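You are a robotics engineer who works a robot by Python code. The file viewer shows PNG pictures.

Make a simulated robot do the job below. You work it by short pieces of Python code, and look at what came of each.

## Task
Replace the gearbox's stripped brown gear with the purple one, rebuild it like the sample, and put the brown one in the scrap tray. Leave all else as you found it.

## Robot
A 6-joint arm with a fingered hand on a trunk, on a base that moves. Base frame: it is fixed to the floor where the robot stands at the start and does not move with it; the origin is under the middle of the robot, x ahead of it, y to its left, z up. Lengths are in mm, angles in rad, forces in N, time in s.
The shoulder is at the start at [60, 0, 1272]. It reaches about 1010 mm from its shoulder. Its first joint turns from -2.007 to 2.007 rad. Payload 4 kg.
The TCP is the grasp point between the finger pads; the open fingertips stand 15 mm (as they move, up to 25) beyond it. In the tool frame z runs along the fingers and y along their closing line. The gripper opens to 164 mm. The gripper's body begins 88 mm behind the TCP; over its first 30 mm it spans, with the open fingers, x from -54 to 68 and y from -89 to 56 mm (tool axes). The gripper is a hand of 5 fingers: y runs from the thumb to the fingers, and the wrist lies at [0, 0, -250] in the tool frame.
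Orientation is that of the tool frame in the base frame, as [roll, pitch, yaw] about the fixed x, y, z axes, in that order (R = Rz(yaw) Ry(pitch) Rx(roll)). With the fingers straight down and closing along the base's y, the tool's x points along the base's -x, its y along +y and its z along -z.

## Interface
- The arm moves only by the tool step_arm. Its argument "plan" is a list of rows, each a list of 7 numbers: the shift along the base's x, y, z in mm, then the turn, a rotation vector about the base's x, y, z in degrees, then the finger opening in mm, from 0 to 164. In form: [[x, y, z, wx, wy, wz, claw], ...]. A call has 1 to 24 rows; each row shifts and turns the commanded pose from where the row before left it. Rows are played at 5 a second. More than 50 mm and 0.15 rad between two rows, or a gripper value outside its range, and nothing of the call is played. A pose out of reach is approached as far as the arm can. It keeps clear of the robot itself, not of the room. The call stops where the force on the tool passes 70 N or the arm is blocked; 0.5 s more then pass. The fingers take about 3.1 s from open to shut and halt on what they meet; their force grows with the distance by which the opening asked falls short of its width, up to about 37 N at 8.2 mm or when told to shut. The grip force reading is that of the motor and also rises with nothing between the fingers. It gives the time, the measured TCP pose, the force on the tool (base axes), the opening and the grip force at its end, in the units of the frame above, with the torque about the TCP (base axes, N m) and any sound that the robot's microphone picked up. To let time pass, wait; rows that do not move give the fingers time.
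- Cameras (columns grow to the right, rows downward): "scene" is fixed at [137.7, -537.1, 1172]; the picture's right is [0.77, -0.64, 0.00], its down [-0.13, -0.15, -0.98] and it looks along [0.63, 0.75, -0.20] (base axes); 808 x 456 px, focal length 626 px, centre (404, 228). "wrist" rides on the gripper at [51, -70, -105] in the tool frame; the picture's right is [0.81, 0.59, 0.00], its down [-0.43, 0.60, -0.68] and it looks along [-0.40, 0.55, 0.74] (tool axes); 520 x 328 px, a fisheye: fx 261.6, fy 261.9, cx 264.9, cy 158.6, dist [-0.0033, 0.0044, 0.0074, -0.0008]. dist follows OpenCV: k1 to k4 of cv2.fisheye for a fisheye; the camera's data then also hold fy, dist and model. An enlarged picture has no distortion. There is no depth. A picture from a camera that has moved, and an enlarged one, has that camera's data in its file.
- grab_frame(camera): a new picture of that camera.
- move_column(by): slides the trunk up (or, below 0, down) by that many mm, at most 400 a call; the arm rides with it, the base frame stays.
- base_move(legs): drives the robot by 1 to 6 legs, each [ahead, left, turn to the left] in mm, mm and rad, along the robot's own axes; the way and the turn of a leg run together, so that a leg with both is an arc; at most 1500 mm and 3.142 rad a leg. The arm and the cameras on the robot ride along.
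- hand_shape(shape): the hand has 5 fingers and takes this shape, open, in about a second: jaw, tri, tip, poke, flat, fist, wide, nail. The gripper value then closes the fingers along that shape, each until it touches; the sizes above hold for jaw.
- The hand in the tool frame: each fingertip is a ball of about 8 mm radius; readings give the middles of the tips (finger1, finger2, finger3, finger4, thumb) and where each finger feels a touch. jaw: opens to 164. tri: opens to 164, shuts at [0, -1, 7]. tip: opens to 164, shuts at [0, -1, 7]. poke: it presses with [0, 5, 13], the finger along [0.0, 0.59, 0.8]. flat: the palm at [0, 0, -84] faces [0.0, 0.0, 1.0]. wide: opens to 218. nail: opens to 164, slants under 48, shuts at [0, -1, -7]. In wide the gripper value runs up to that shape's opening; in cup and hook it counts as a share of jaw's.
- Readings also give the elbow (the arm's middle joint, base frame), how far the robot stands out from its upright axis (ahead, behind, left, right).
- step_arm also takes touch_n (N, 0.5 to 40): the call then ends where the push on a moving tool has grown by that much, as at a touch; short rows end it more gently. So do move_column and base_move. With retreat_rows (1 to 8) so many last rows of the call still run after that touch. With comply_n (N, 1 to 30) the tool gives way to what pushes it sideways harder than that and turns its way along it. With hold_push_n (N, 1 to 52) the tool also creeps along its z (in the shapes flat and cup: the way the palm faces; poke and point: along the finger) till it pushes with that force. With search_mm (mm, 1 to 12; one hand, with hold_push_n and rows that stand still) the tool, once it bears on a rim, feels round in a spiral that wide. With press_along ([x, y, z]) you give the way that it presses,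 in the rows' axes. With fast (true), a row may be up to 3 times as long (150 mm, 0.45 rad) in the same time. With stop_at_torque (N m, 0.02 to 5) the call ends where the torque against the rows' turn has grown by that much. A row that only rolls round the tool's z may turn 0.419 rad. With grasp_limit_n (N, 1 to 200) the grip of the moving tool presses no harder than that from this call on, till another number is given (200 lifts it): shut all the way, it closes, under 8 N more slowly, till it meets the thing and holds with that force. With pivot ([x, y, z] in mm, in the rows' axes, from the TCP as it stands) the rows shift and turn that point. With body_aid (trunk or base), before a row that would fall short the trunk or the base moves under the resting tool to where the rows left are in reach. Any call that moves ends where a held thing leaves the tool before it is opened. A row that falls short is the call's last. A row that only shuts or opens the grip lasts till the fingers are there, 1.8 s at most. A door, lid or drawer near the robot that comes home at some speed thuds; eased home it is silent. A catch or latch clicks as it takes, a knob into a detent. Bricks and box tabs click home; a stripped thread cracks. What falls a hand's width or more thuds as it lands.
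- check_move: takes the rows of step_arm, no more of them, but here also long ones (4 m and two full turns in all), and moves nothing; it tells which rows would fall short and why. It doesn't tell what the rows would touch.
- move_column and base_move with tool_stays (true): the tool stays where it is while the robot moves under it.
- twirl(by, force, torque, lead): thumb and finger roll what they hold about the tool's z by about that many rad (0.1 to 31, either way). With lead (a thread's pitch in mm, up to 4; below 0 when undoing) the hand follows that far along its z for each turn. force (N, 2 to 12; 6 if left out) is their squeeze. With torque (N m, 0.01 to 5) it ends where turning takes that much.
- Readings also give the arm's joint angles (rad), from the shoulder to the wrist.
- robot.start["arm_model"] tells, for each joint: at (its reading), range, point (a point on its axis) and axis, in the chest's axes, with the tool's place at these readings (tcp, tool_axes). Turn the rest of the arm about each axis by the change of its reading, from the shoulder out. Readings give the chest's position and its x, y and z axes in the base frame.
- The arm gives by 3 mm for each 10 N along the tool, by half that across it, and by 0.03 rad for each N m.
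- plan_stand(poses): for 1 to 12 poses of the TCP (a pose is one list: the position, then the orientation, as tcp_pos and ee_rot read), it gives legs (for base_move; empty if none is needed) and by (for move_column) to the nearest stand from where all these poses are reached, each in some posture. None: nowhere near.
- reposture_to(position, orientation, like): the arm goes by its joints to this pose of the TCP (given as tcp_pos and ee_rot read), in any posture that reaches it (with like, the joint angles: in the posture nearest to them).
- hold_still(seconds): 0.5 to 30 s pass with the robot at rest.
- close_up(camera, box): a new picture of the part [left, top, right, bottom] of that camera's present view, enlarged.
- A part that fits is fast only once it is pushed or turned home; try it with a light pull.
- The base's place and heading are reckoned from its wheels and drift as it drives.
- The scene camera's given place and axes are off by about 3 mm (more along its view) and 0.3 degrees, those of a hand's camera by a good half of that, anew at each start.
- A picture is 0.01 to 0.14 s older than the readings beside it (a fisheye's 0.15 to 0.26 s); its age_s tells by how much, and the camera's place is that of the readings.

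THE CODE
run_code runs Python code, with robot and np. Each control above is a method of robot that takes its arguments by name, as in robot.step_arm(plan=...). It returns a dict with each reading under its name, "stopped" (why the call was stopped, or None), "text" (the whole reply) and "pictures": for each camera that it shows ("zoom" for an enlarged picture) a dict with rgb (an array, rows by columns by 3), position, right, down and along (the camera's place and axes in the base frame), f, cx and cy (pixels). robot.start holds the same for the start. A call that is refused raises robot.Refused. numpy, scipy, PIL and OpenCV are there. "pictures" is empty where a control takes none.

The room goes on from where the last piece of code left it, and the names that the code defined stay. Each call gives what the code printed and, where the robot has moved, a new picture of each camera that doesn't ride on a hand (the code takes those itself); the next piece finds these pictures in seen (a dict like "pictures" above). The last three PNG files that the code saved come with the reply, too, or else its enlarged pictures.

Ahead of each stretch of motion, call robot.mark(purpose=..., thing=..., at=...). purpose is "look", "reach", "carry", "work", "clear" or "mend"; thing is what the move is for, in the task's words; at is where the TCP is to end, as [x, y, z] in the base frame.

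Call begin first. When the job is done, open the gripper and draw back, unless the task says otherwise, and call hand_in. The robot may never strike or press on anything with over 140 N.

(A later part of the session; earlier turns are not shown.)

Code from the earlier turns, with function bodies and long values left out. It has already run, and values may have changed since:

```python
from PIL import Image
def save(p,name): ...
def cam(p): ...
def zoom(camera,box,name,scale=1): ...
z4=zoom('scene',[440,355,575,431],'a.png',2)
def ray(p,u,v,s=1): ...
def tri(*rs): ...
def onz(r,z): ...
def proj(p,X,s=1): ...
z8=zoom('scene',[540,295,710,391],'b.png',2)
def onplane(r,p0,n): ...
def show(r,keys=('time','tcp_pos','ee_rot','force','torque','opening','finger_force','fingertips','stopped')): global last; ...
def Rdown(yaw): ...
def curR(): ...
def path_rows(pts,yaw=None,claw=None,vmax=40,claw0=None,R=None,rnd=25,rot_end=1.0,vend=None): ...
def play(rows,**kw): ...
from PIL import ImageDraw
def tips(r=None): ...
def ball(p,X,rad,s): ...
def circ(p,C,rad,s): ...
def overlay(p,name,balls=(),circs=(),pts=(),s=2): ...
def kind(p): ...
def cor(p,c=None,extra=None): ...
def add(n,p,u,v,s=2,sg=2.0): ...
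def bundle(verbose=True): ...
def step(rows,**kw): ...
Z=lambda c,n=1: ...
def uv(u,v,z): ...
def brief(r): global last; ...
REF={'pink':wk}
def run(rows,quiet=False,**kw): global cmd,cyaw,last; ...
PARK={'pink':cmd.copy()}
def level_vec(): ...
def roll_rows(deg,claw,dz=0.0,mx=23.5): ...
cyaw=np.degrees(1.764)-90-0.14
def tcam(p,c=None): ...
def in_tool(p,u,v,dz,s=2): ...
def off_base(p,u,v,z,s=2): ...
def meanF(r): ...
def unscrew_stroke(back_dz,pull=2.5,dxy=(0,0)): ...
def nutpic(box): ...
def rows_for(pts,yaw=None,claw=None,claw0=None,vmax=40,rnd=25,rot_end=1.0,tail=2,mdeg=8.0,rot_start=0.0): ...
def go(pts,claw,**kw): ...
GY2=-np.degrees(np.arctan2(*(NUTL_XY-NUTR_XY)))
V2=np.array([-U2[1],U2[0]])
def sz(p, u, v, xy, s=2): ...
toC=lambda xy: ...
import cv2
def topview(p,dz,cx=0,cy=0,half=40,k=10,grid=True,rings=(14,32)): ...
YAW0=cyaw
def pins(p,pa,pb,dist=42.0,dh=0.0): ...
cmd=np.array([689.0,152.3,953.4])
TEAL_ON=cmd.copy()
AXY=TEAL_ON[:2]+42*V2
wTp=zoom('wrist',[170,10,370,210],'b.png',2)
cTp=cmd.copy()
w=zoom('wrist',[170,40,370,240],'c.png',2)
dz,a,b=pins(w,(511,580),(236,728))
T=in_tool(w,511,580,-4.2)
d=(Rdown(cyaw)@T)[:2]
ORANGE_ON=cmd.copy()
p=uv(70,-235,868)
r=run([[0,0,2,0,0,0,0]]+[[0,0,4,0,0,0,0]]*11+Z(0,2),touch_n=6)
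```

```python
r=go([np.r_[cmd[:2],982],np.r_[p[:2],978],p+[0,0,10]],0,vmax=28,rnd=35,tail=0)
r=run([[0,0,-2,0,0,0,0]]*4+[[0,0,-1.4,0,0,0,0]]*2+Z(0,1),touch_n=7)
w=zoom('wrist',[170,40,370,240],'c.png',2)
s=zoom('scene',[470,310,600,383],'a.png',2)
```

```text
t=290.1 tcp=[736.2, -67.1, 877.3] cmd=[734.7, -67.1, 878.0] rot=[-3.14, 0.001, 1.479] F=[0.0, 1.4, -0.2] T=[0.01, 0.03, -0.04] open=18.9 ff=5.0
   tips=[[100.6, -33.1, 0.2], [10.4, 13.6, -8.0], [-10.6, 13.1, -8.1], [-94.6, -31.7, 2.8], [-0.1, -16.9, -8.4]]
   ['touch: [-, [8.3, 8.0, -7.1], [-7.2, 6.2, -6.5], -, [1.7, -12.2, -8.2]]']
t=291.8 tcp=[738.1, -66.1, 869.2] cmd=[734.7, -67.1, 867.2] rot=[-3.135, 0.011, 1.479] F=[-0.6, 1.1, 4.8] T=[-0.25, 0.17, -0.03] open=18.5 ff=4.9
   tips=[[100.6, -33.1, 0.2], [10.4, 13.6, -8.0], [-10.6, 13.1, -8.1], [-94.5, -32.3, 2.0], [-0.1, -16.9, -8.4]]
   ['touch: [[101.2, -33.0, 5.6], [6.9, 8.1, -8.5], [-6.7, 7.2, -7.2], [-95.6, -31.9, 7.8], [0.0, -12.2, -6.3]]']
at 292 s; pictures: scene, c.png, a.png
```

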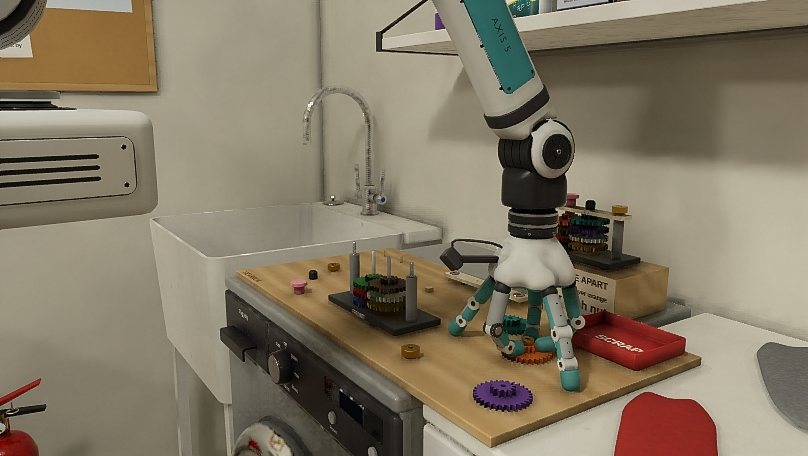

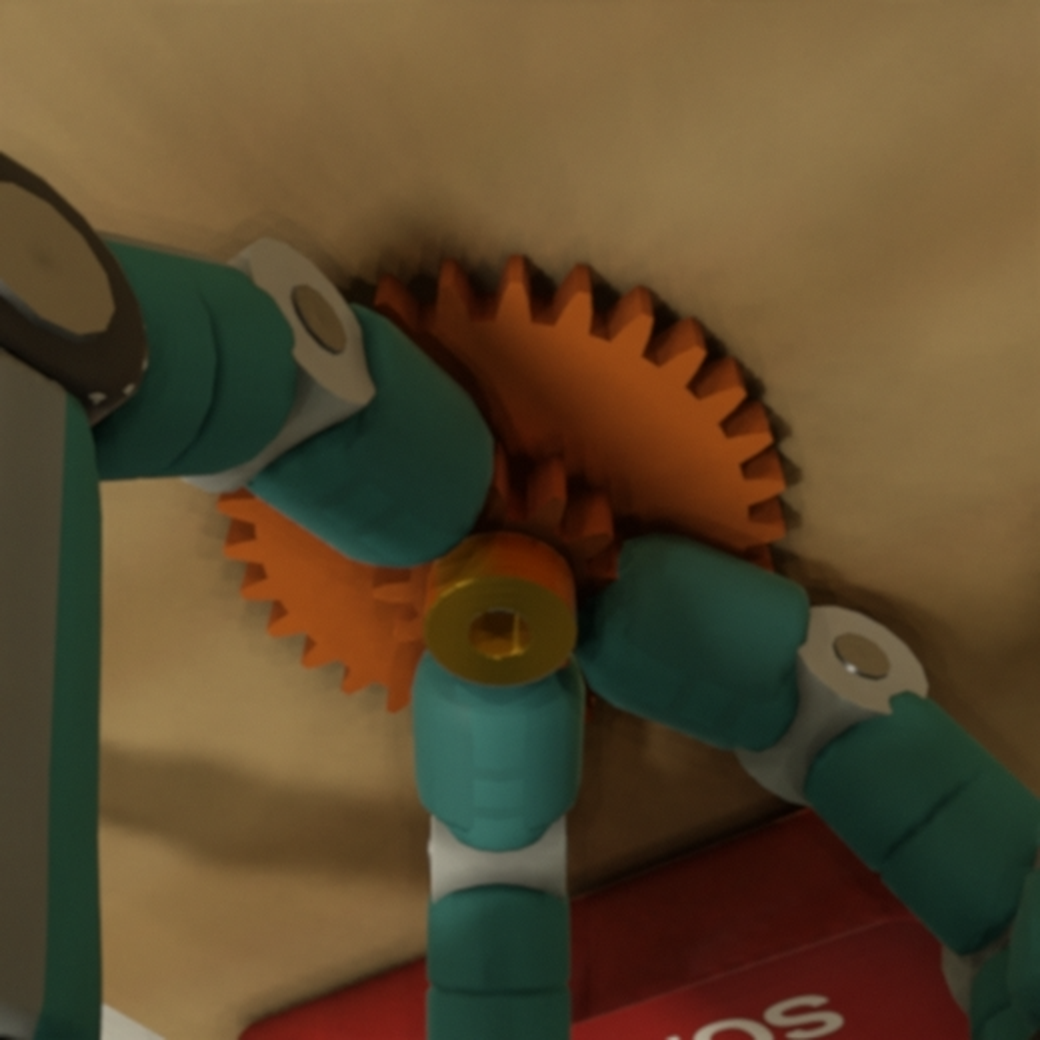

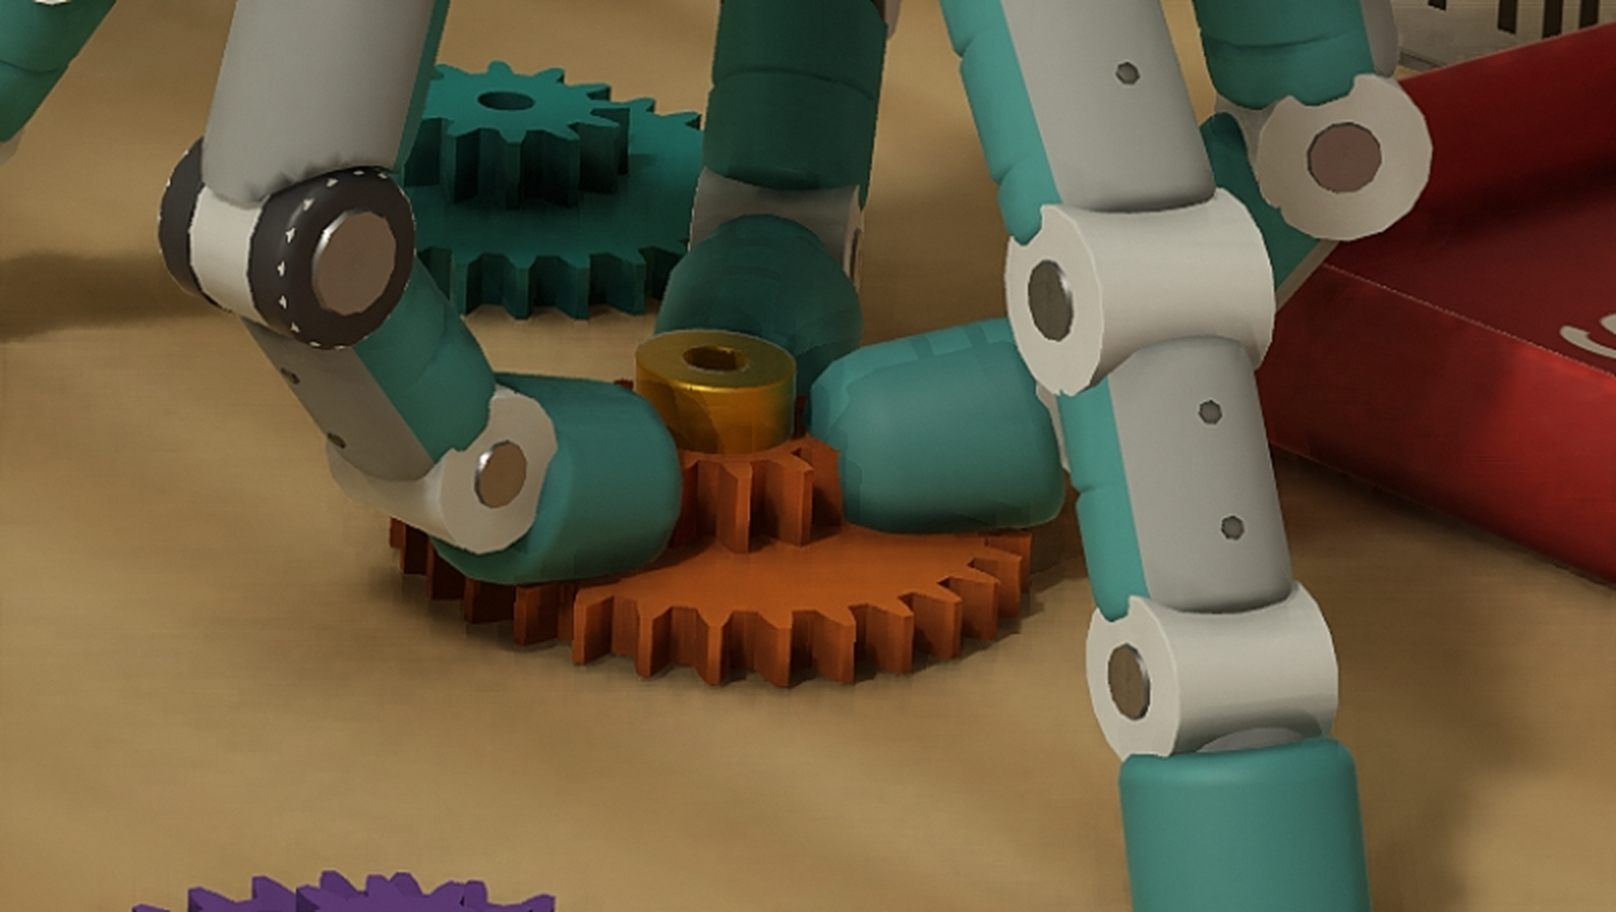

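```python
robot.mark(purpose='clear',thing='orange gear',at=(cmd+[0,0,40]).tolist())
r=run([[0,0,0,0,0,0,36],[0,0,0.7,0,0,0,36],[0,0,0.8,0,0,0,36]]+Z(36,2))
PARK['orange']=cmd.copy()
r=go([cmd+[0,0,30]],36,vmax=15,tail=1)
wOp=zoom('wrist',[170,10,370,210],'b.png',2); cOp=cmd.copy()
BXY=ORANGE_ON[:2]-42*V2
robot.mark(purpose='reach',thing='brown gear',at=[*BXY,914.5])
r=go([np.r_[cmd[:2],975],np.r_[BXY,978],np.r_[BXY,945]],36,rnd=20,tail=3,vmax=35)
w=zoom('wrist',[170,40,370,240],'c.png',2)
s=zoom('scene',[470,310,600,383],'a.png',2)
```

```text
t=294.9 tcp=[736.4, -67.3, 869.4] cmd=[734.7, -67.1, 868.7] rot=[-3.14, 0.001, 1.477] F=[-0.4, -0.4, -0.8] T=[-0.03, 0.0, 0.0] open=35.7 ff=0.2
   tips=[[111.2, -36.2, -9.0], [15.1, 20.8, -6.1], [-15.2, 21.3, -7.1], [-113.6, -36.7, -10.8], [1.2, -25.9, -7.1]]
   ['mean force: [0.09, 0.33, -0.12]']
t=295.8 tcp=[736.7, -67.9, 899.3] cmd=[734.7, -67.1, 898.7] rot=[-3.14, 0.001, 1.477] F=[-0.3, 0.4, -0.3] T=[0.01, 0.03, -0.01] open=35.7 ff=0.0
   tips=[[111.2, -36.2, -9.0], [15.1, 20.8, -6.1], [-15.2, 21.3, -7.1], [-113.6, -36.7, -10.8], [1.2, -25.9, -7.1]]
   []
t=299.1 tcp=[691.2, 153.9, 943.8] cmd=[689.4, 152.5, 945.0] rot=[-3.14, 0.002, 1.477] F=[0.6, 0.0, 0.4] T=[0.0, -0.02, -0.01] open=35.7 ff=0.0
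   tips=[[111.2, -36.2, -9.0], [15.1, 20.8, -6.1], [-15.2, 21.3, -7.1], [-113.6, -36.7, -10.8], [1.2, -25.9, -7.1]]
   ['mean force: [-0.2, 0.15, -0.03]']
at 299 s; pictures: scene, b.png, c.png, a.png
```

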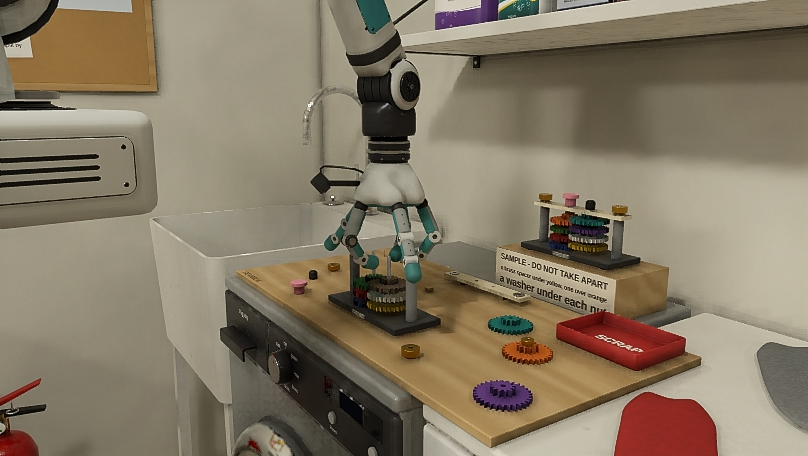

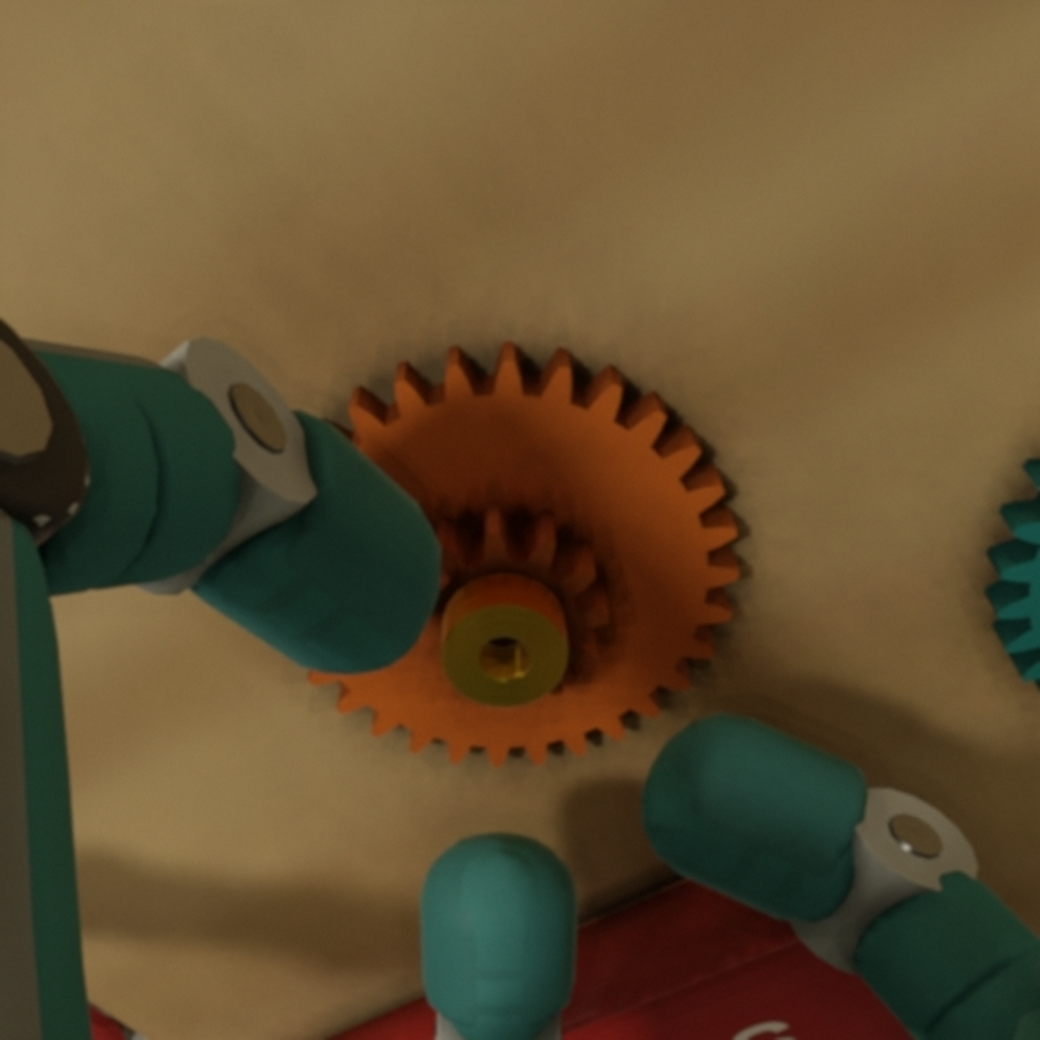

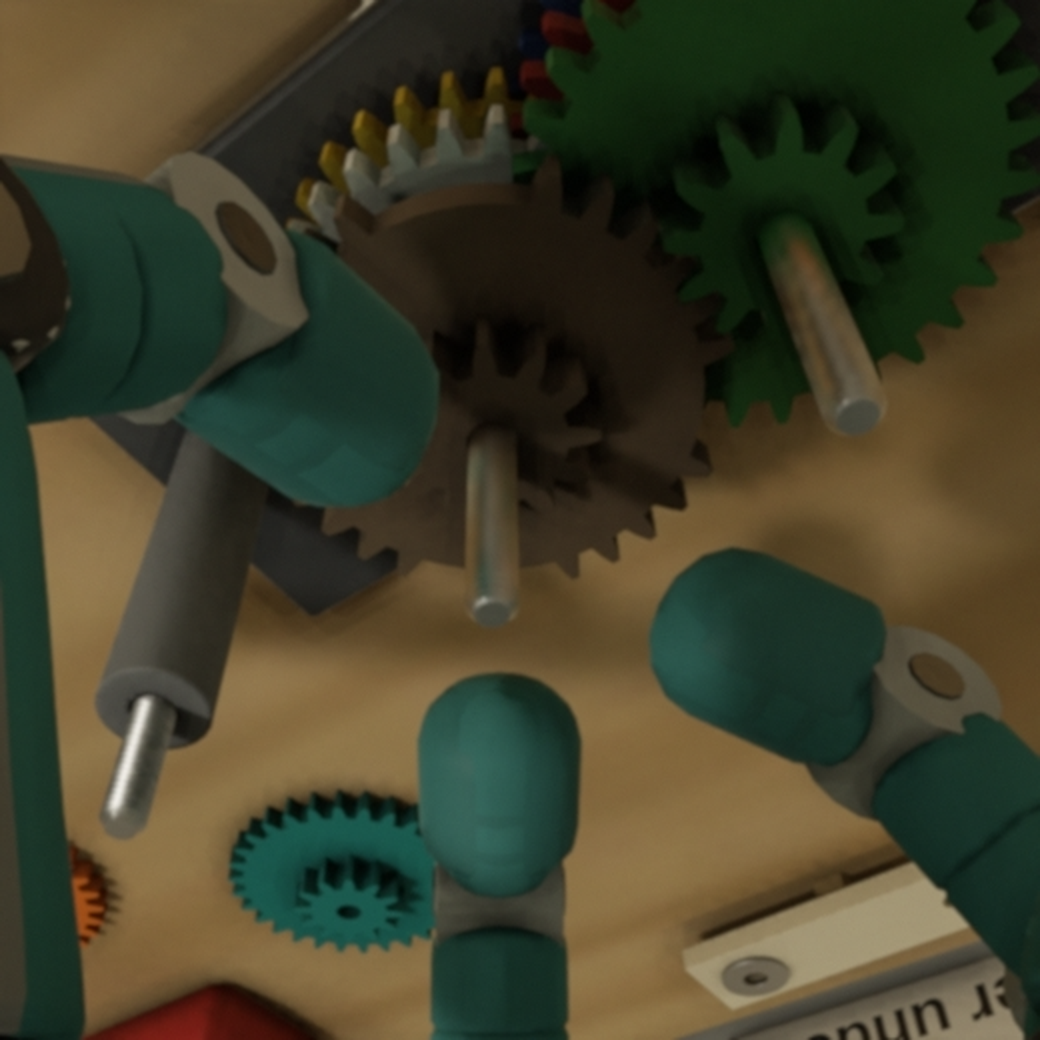

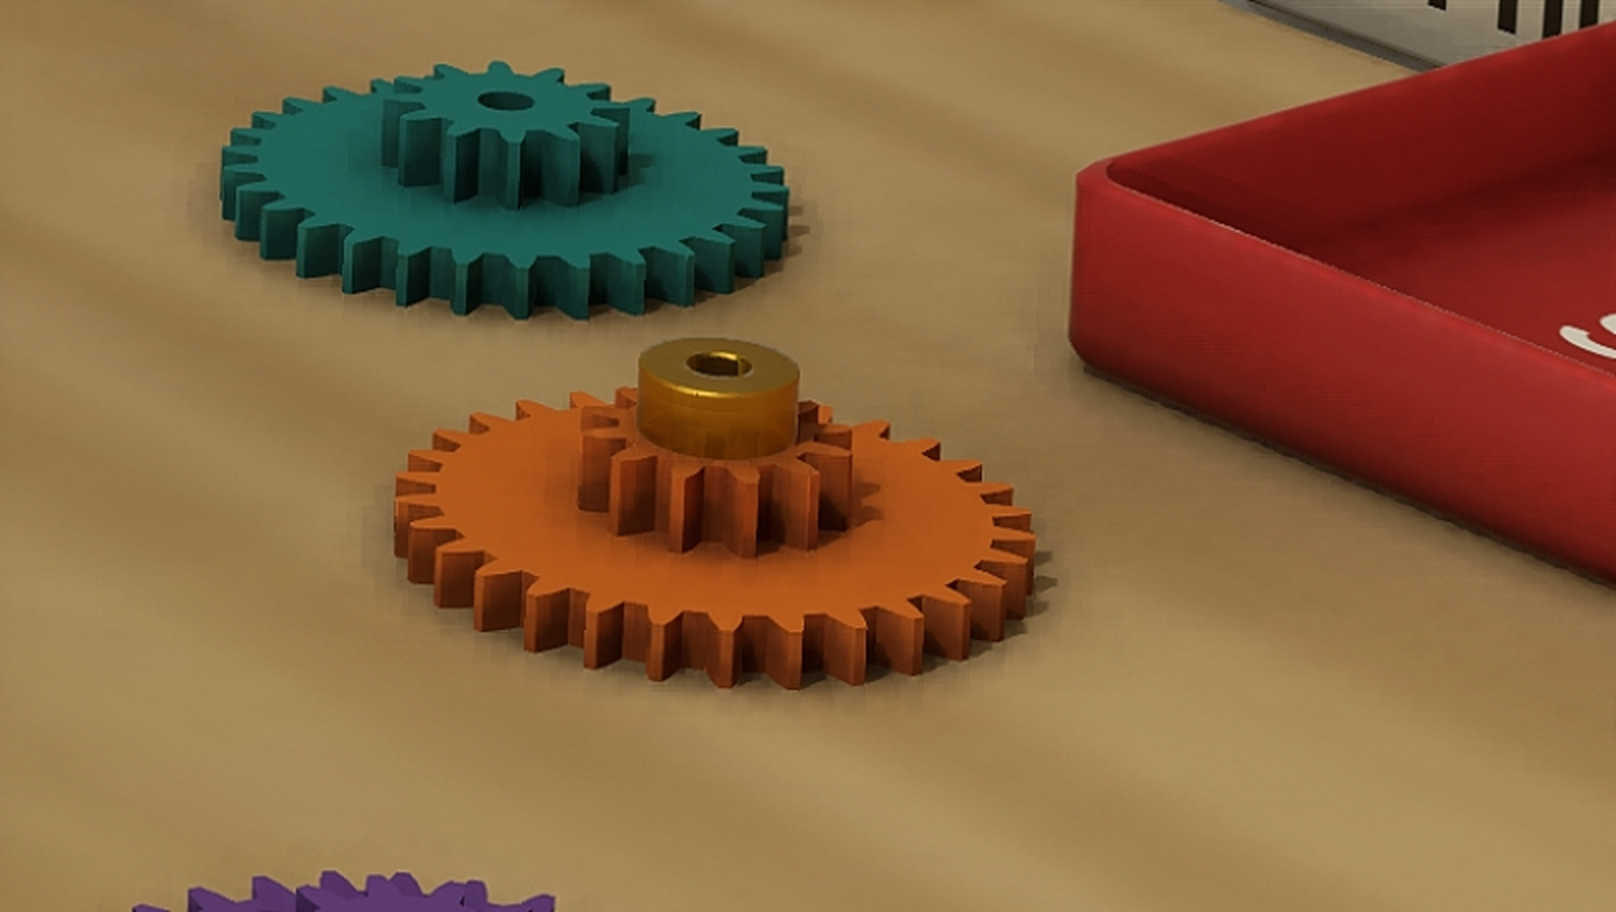

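```python
dz,a,b=pins(w,(857,414),(491,612)); print(dz,a,b)
T=in_tool(w,491,612,-9.5); d=(Rdown(cyaw)@T)[:2]; print(T,d)
r=go([np.r_[cmd[:2]+d,934],np.r_[cmd[:2]+d,920]],36,vmax=10,tail=0)
r=run([[0,0,-2,0,0,0,36]]*5,touch_n=3)
if r['stopped']:
    r=run(Z(0,4),grasp_limit_n=5,hold_push_n=3)
    cmd[2]=913.9; BROWN_ON=cmd.copy()
    REF['brown_on']=zoom('wrist',[170,40,370,240],'c.png',2)
    robot.mark(purpose='carry',thing='brown gear',at=[846,-126,880])
    r=run([[0,0,2,0,0,0,0]]+[[0,0,5,0,0,0,0]]*10+Z(0,2),touch_n=6)
    REF['brown']=zoom('wrist',[170,40,370,240],'b.png',2); REF['brown_cmd']=cmd.copy()
REF['brown_s']=zoom('scene',[322,215,447,285],'a.png',2)
```

```text
-10.780003280027735 [40.905955  -1.4197147] [-1.09403919 -1.39762117]
[-1.76694225 -0.46696066 -9.5       ] [-0.6333347  -1.71435829]
t=300.4 tcp=[690.2, 151.2, 920.5] cmd=[688.8, 150.8, 920.0] rot=[-3.14, 0.001, 1.477] F=[0.6, 0.0, 0.0] T=[-0.03, -0.01, 0.02] open=35.7 ff=0.0
   tips=[[111.2, -36.2, -9.0], [15.1, 20.8, -6.1], [-15.2, 21.3, -7.1], [-113.6, -36.7, -10.8], [1.2, -25.9, -7.1]]
   []
t=301.7 tcp=[690.4, 151.3, 915.6] cmd=[688.8, 150.8, 915.6] rot=[-3.14, 0.002, 1.477] F=[-0.3, 0.1, 0.1] T=[0.01, 0.01, -0.02] open=36.6 ff=0.2
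   tips=[[111.2, -36.2, -9.0], [14.7, 20.6, -8.4], [-14.8, 21.5, -8.7], [-113.6, -36.7, -10.8], [1.2, -25.9, -7.1]]
   ['touch: [-, -, -, -, [0.0, -26.0, 1.1]]', "stopped in row 4: the force on the tool changed by as much as was asked; the commanded pose now lies on the row's line, as far along as the tool got"]
t=303.4 tcp=[690.7, 151.6, 913.4] cmd=[688.8, 150.8, 915.6] rot=[-3.14, 0.001, 1.477] F=[0.9, -1.0, 2.1] T=[0.0, -0.04, 0.0] open=20.3 ff=5.0
   tips=[[102.8, -33.9, -3.3], [8.7, 12.7, -7.6], [-8.3, 12.0, -8.7], [-104.7, -34.2, -3.2], [0.5, -18.3, -9.5]]
   ['mean force: [0.36, -0.08, 2.7]', 'touch: [-, [7.6, 9.8, -4.0], [-7.4, 6.4, -5.6], -, [0.8, -13.7, -7.5]]']
t=306.3 tcp=[690.6, 150.5, 965.0] cmd=[688.8, 150.8, 965.9] rot=[-3.14, 0.001, 1.477] F=[-0.2, 1.2, -0.4] T=[0.0, -0.01, -0.05] open=18.6 ff=4.5
   tips=[[94.6, -30.2, 1.9], [8.9, 14.6, -8.5], [-8.0, 12.6, -7.9], [-98.5, -31.8, 0.1], [-0.3, -18.0, -7.8]]
   ['mean force: [-0.06, 0.21, -0.17]', 'touch: [-, [7.9, 6.8, -2.8], [-6.5, 6.1, -4.8], -, [2.3, -12.5, -6.1]]']
at 306 s; pictures: scene, c.png, b.png, a.png
```

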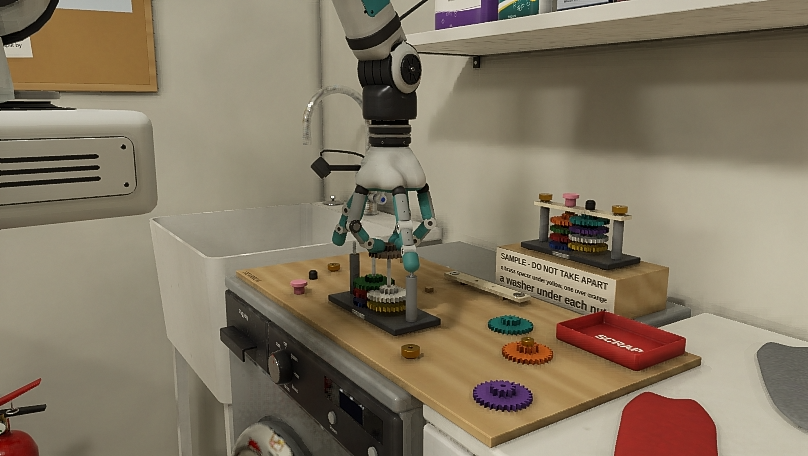

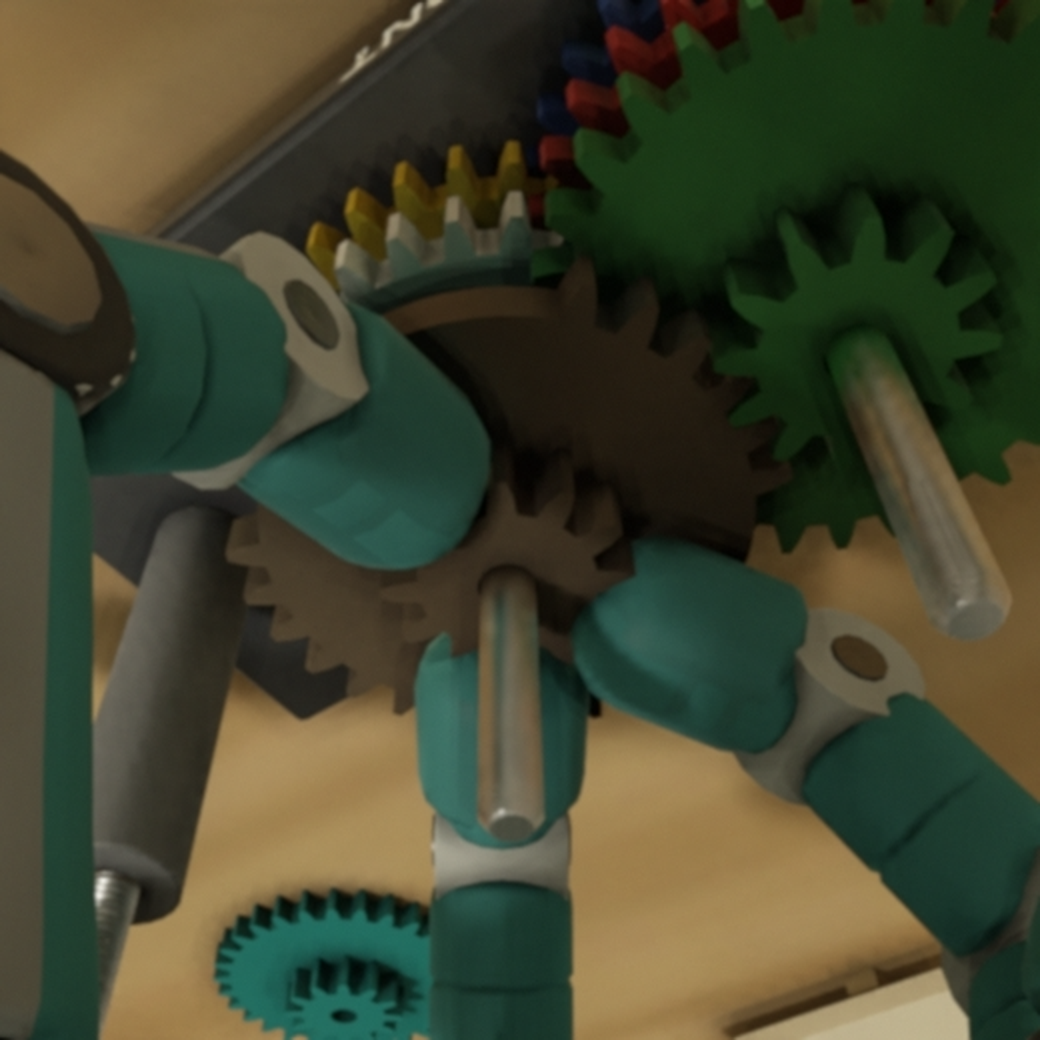

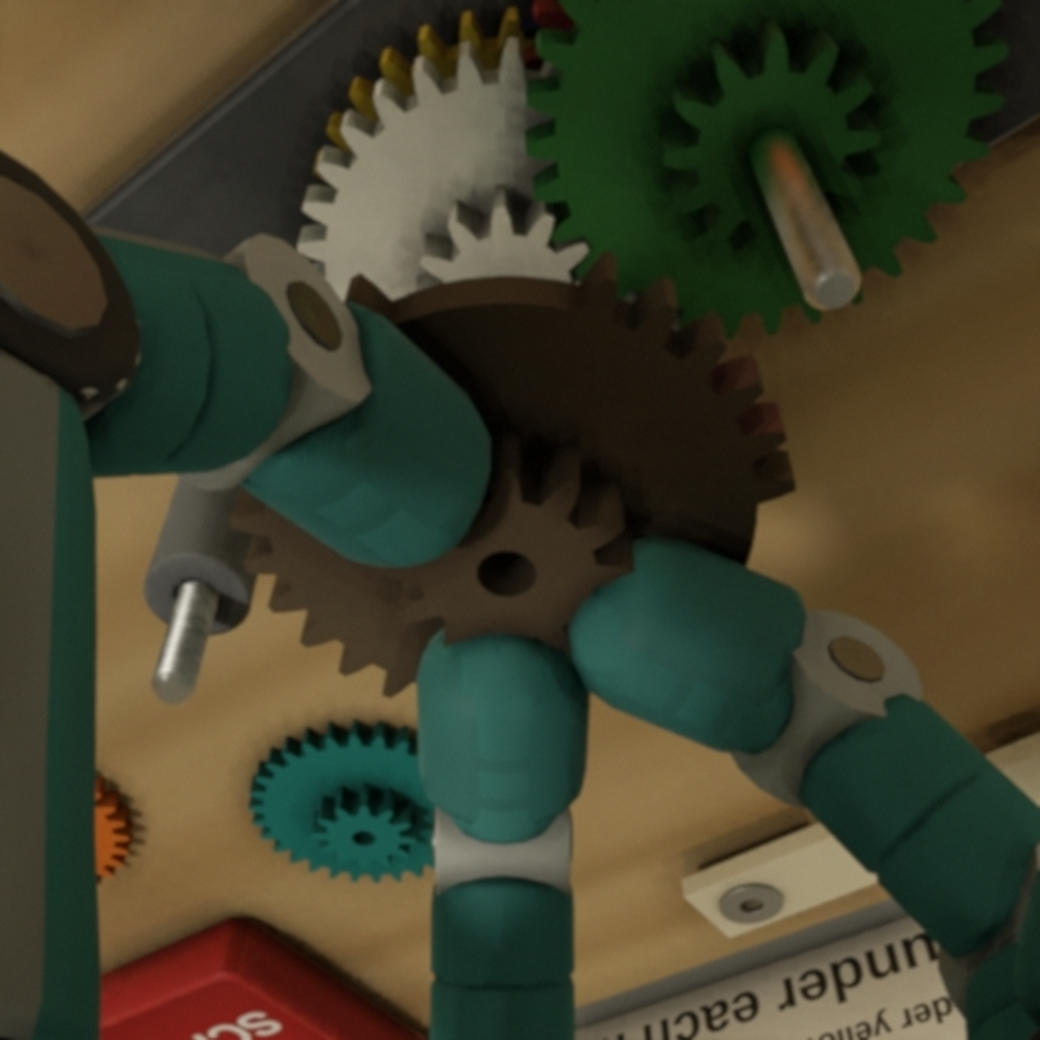

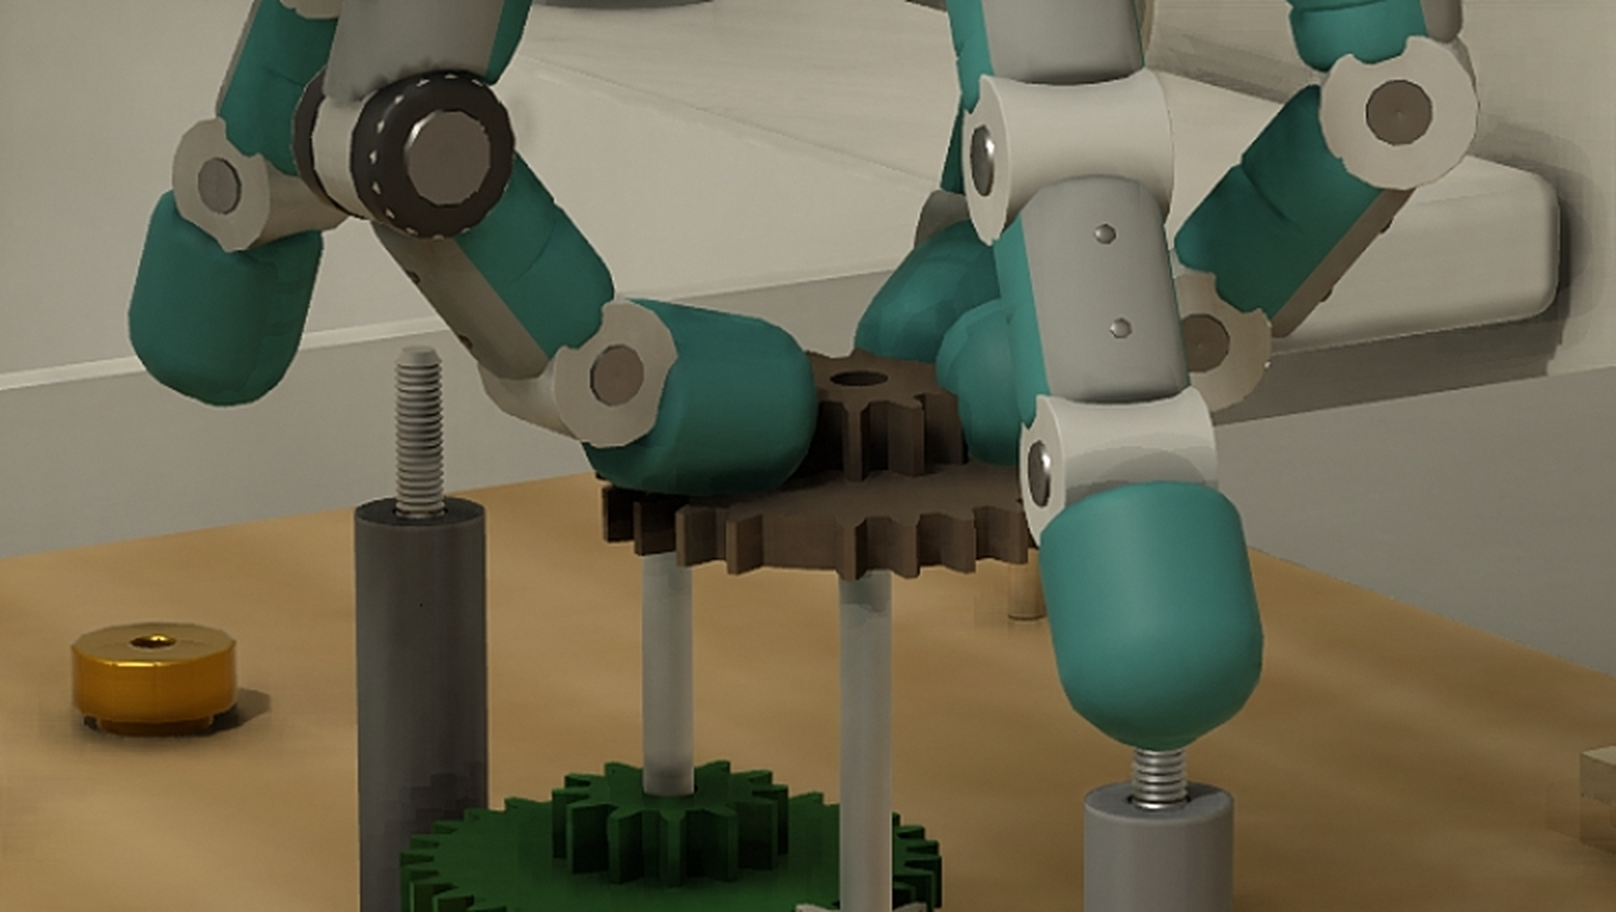

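```python
C=[onz(ray(cor(z8),u,v,2),884) for u,v in ((160,272),(605,153),(1388,412),(930,570))]; print(C)
TC=np.mean(C,0)[:2]; print(TC, 'floor text',onz(ray(cor(z8),750,462,2),863.3))
robot.mark(purpose='carry',thing='brown gear to the scrap tray',at=[*TC,872])
r=go([np.r_[cmd[:2],980],[735,70,975],[*TC,925],[*TC,900]],0,yaw=84,rot_start=0.2,rot_end=0.95,vmax=28,rnd=30,tail=2)
w=robot.grab_frame(camera='wrist')['pictures']['wrist']; Image.fromarray(w['rgb']).resize((1040,656),Image.LANCZOS).save('w.png')
s=zoom('scene',[510,270,720,390],'a.png',2)
```

```text
[array([805.5, -59.5, 884. ]), array([898.9, -70.4, 884. ]), array([ 886.1, -195.4,  884. ]), array([ 790.9, -184.8,  884. ])]
[ 845.35  -127.525] floor text [ 853.5 -123.7  863.3]
t=311.6 tcp=[848.9, -128.1, 900.3] cmd=[845.4, -127.5, 900.0] rot=[-3.14, 0.002, 3.041] F=[-0.5, -0.4, 0.2] T=[-0.01, -0.01, 0.0] open=18.6 ff=5.3
   tips=[[94.3, -29.7, 3.0], [8.9, 14.6, -8.5], [-8.0, 12.6, -7.9], [-96.9, -31.1, 1.8], [-0.3, -18.0, -7.8]]
   ['mean force: [-0.06, 0.06, -0.08]', 'touch: [-, [9.1, 6.5, -2.5], [-4.4, 5.4, -7.5], -, [2.2, -13.0, -6.0]]']
at 312 s; pictures: scene, w.png, a.png
```

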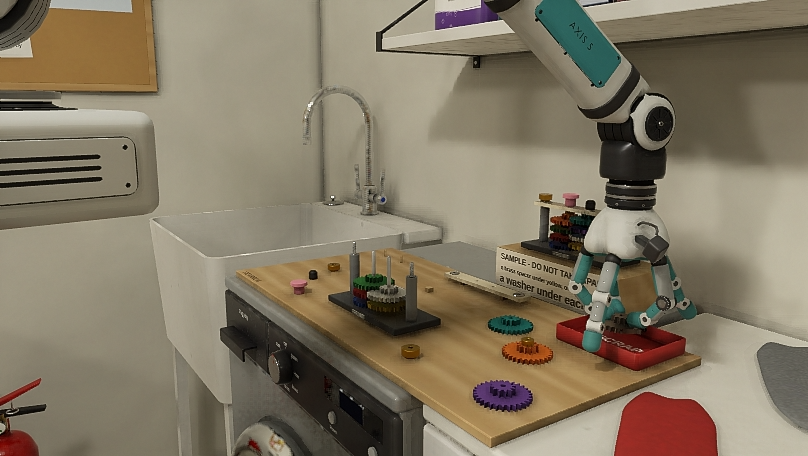

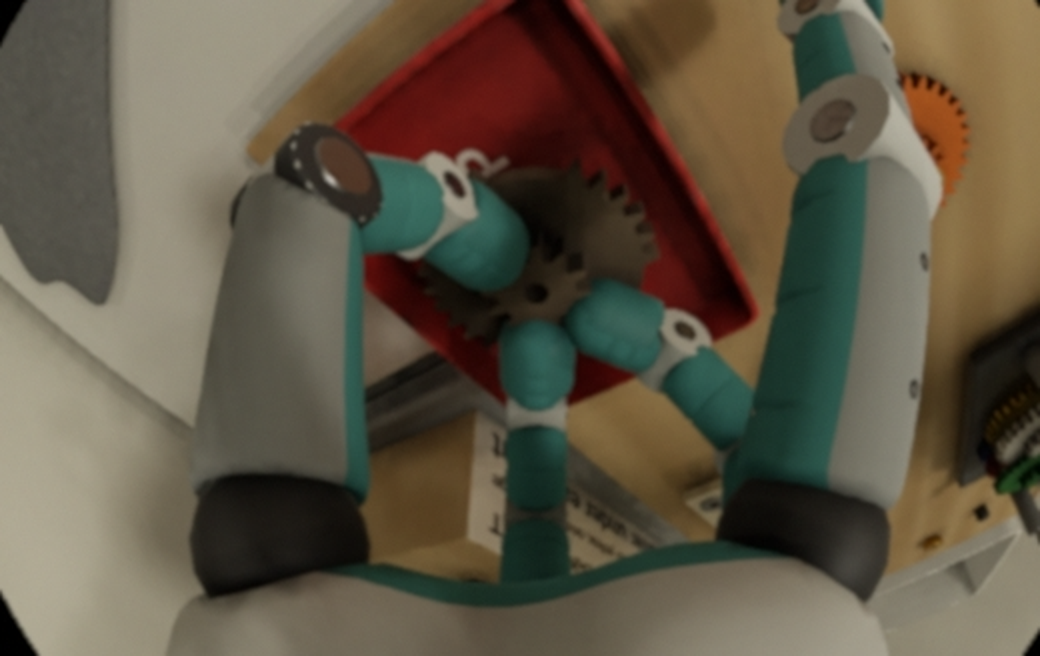

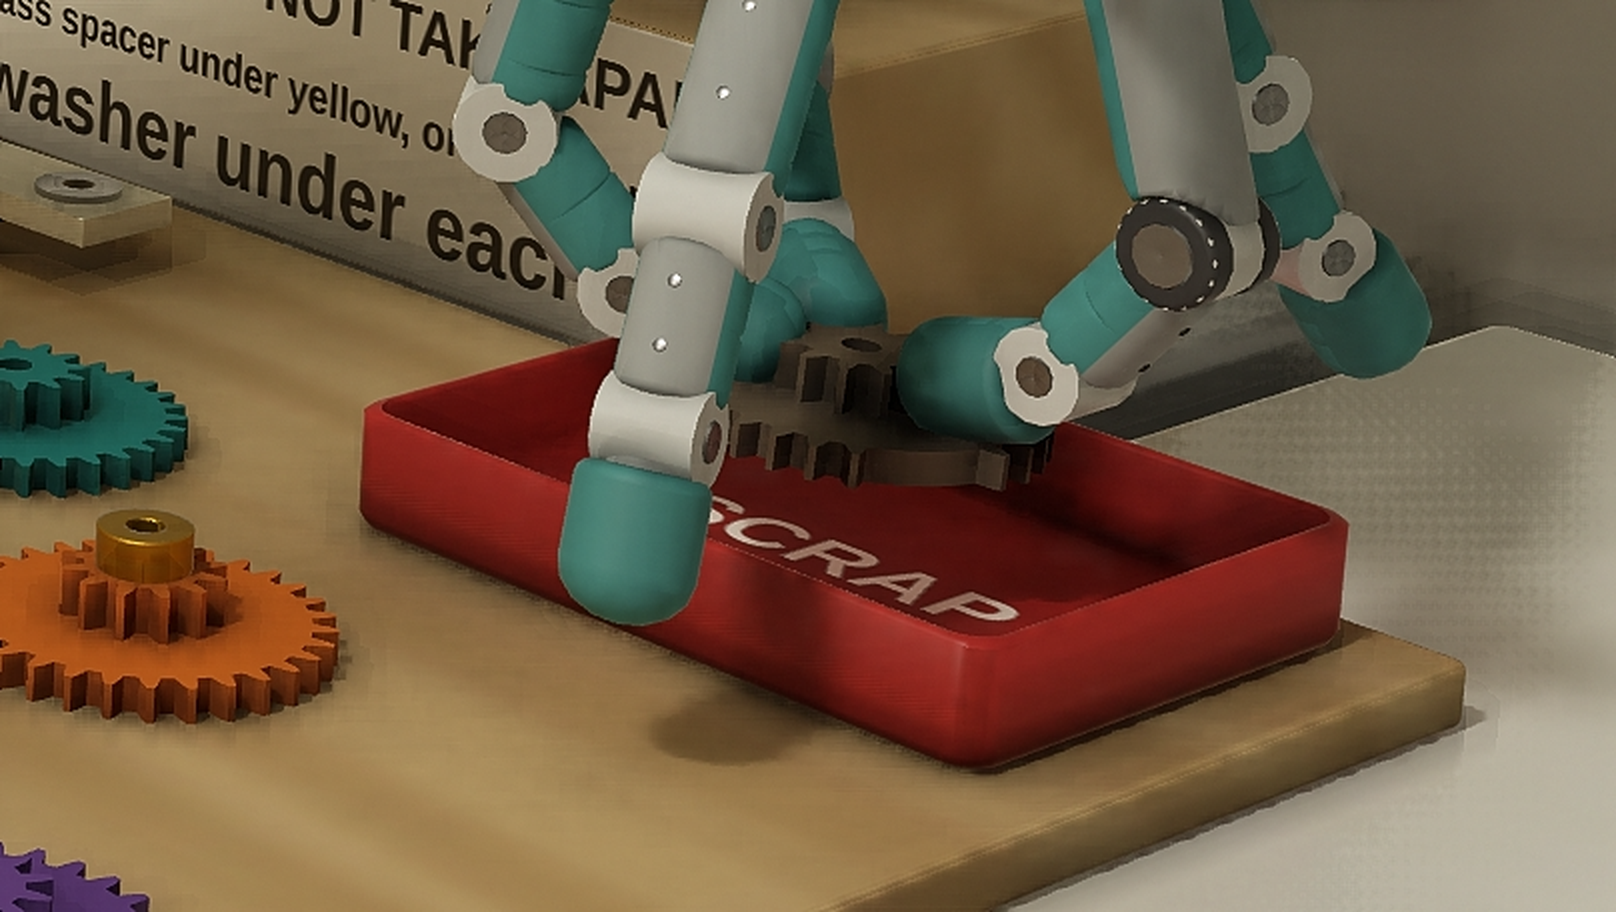

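```python
r=run([[0,0,-4,0,0,0,0]]*5+[[0,0,-2,0,0,0,0]]*6,touch_n=3)
s=zoom('scene',[510,270,720,390],'a.png',2)
def baseview(p,C,z,half=36,k=11,yaw=None,rings=(14,32)):
    q=cor(p); yaw=GY2 if yaw is None else yaw; n=int(2*half*k); jj,ii=np.meshgrid(np.arange(n),np.arange(n))
    a_=np.radians(yaw); Uu=np.array([np.cos(a_),np.sin(a_),0]); Vv=np.array([-Uu[1],Uu[0],0])
    X=np.r_[C[:2],z]-((jj+.5-n/2)/k)[...,None]*Vv-((ii+.5-n/2)/k)[...,None]*Uu-q['position']
    a=X@q['along']; mu=(q['cx']+q['f']*(X@q['right'])/a-0.5).astype('f4'); mv=(q['cy']+q['f']*(X@q['down'])/a-0.5).astype('f4')
    img=(255*(cv2.remap(p['rgb'],mu,mv,cv2.INTER_CUBIC)/255.)**0.6).astype('u1')
    im=Image.fromarray(img); d=ImageDraw.Draw(im); c=n/2
    d.line([(c,0),(c,n)],fill=(255,255,0)); d.line([(0,c),(n,c)],fill=(255,255,0))
    for r_ in rings: d.ellipse([c-r_*k,c-r_*k,c+r_*k,c+r_*k],outline=(255,255,0))
    return im
PU=onz(ray(cor(z4),753,369,2),875.3); print(PU)
im=Image.new('RGB',(1584,792)); im.paste(baseview(z4,PU,875.3,half=18,k=22),(0,0)); im.paste(baseview(z4,PU,867.3),(792,0)); im.save('b.png')
```

```text
t=314.3 tcp=[846.9, -125.9, 871.1] cmd=[845.4, -127.5, 871.1] rot=[-3.138, 0.001, 3.041] F=[0.0, 0.2, 0.5] T=[-0.02, 0.01, 0.02] open=18.6 ff=5.8
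   tips=[[94.3, -29.7, 3.0], [8.9, 14.6, -8.5], [-8.0, 12.6, -7.9], [-96.9, -31.1, 1.8], [-0.3, -18.0, -7.8]]
   ['touch: [[94.2, -29.7, 11.4], [7.9, 7.2, -4.3], [-5.2, 6.7, -7.0], -, [2.2, -11.5, -6.6]]', "stopped in row 11: the force on the tool changed by as much as was asked; the commanded pose now lies on the row's line, as far along as the tool got"]
[ 622.2 -126.2  875.3]
at 314 s; pictures: scene, a.png, b.png
```

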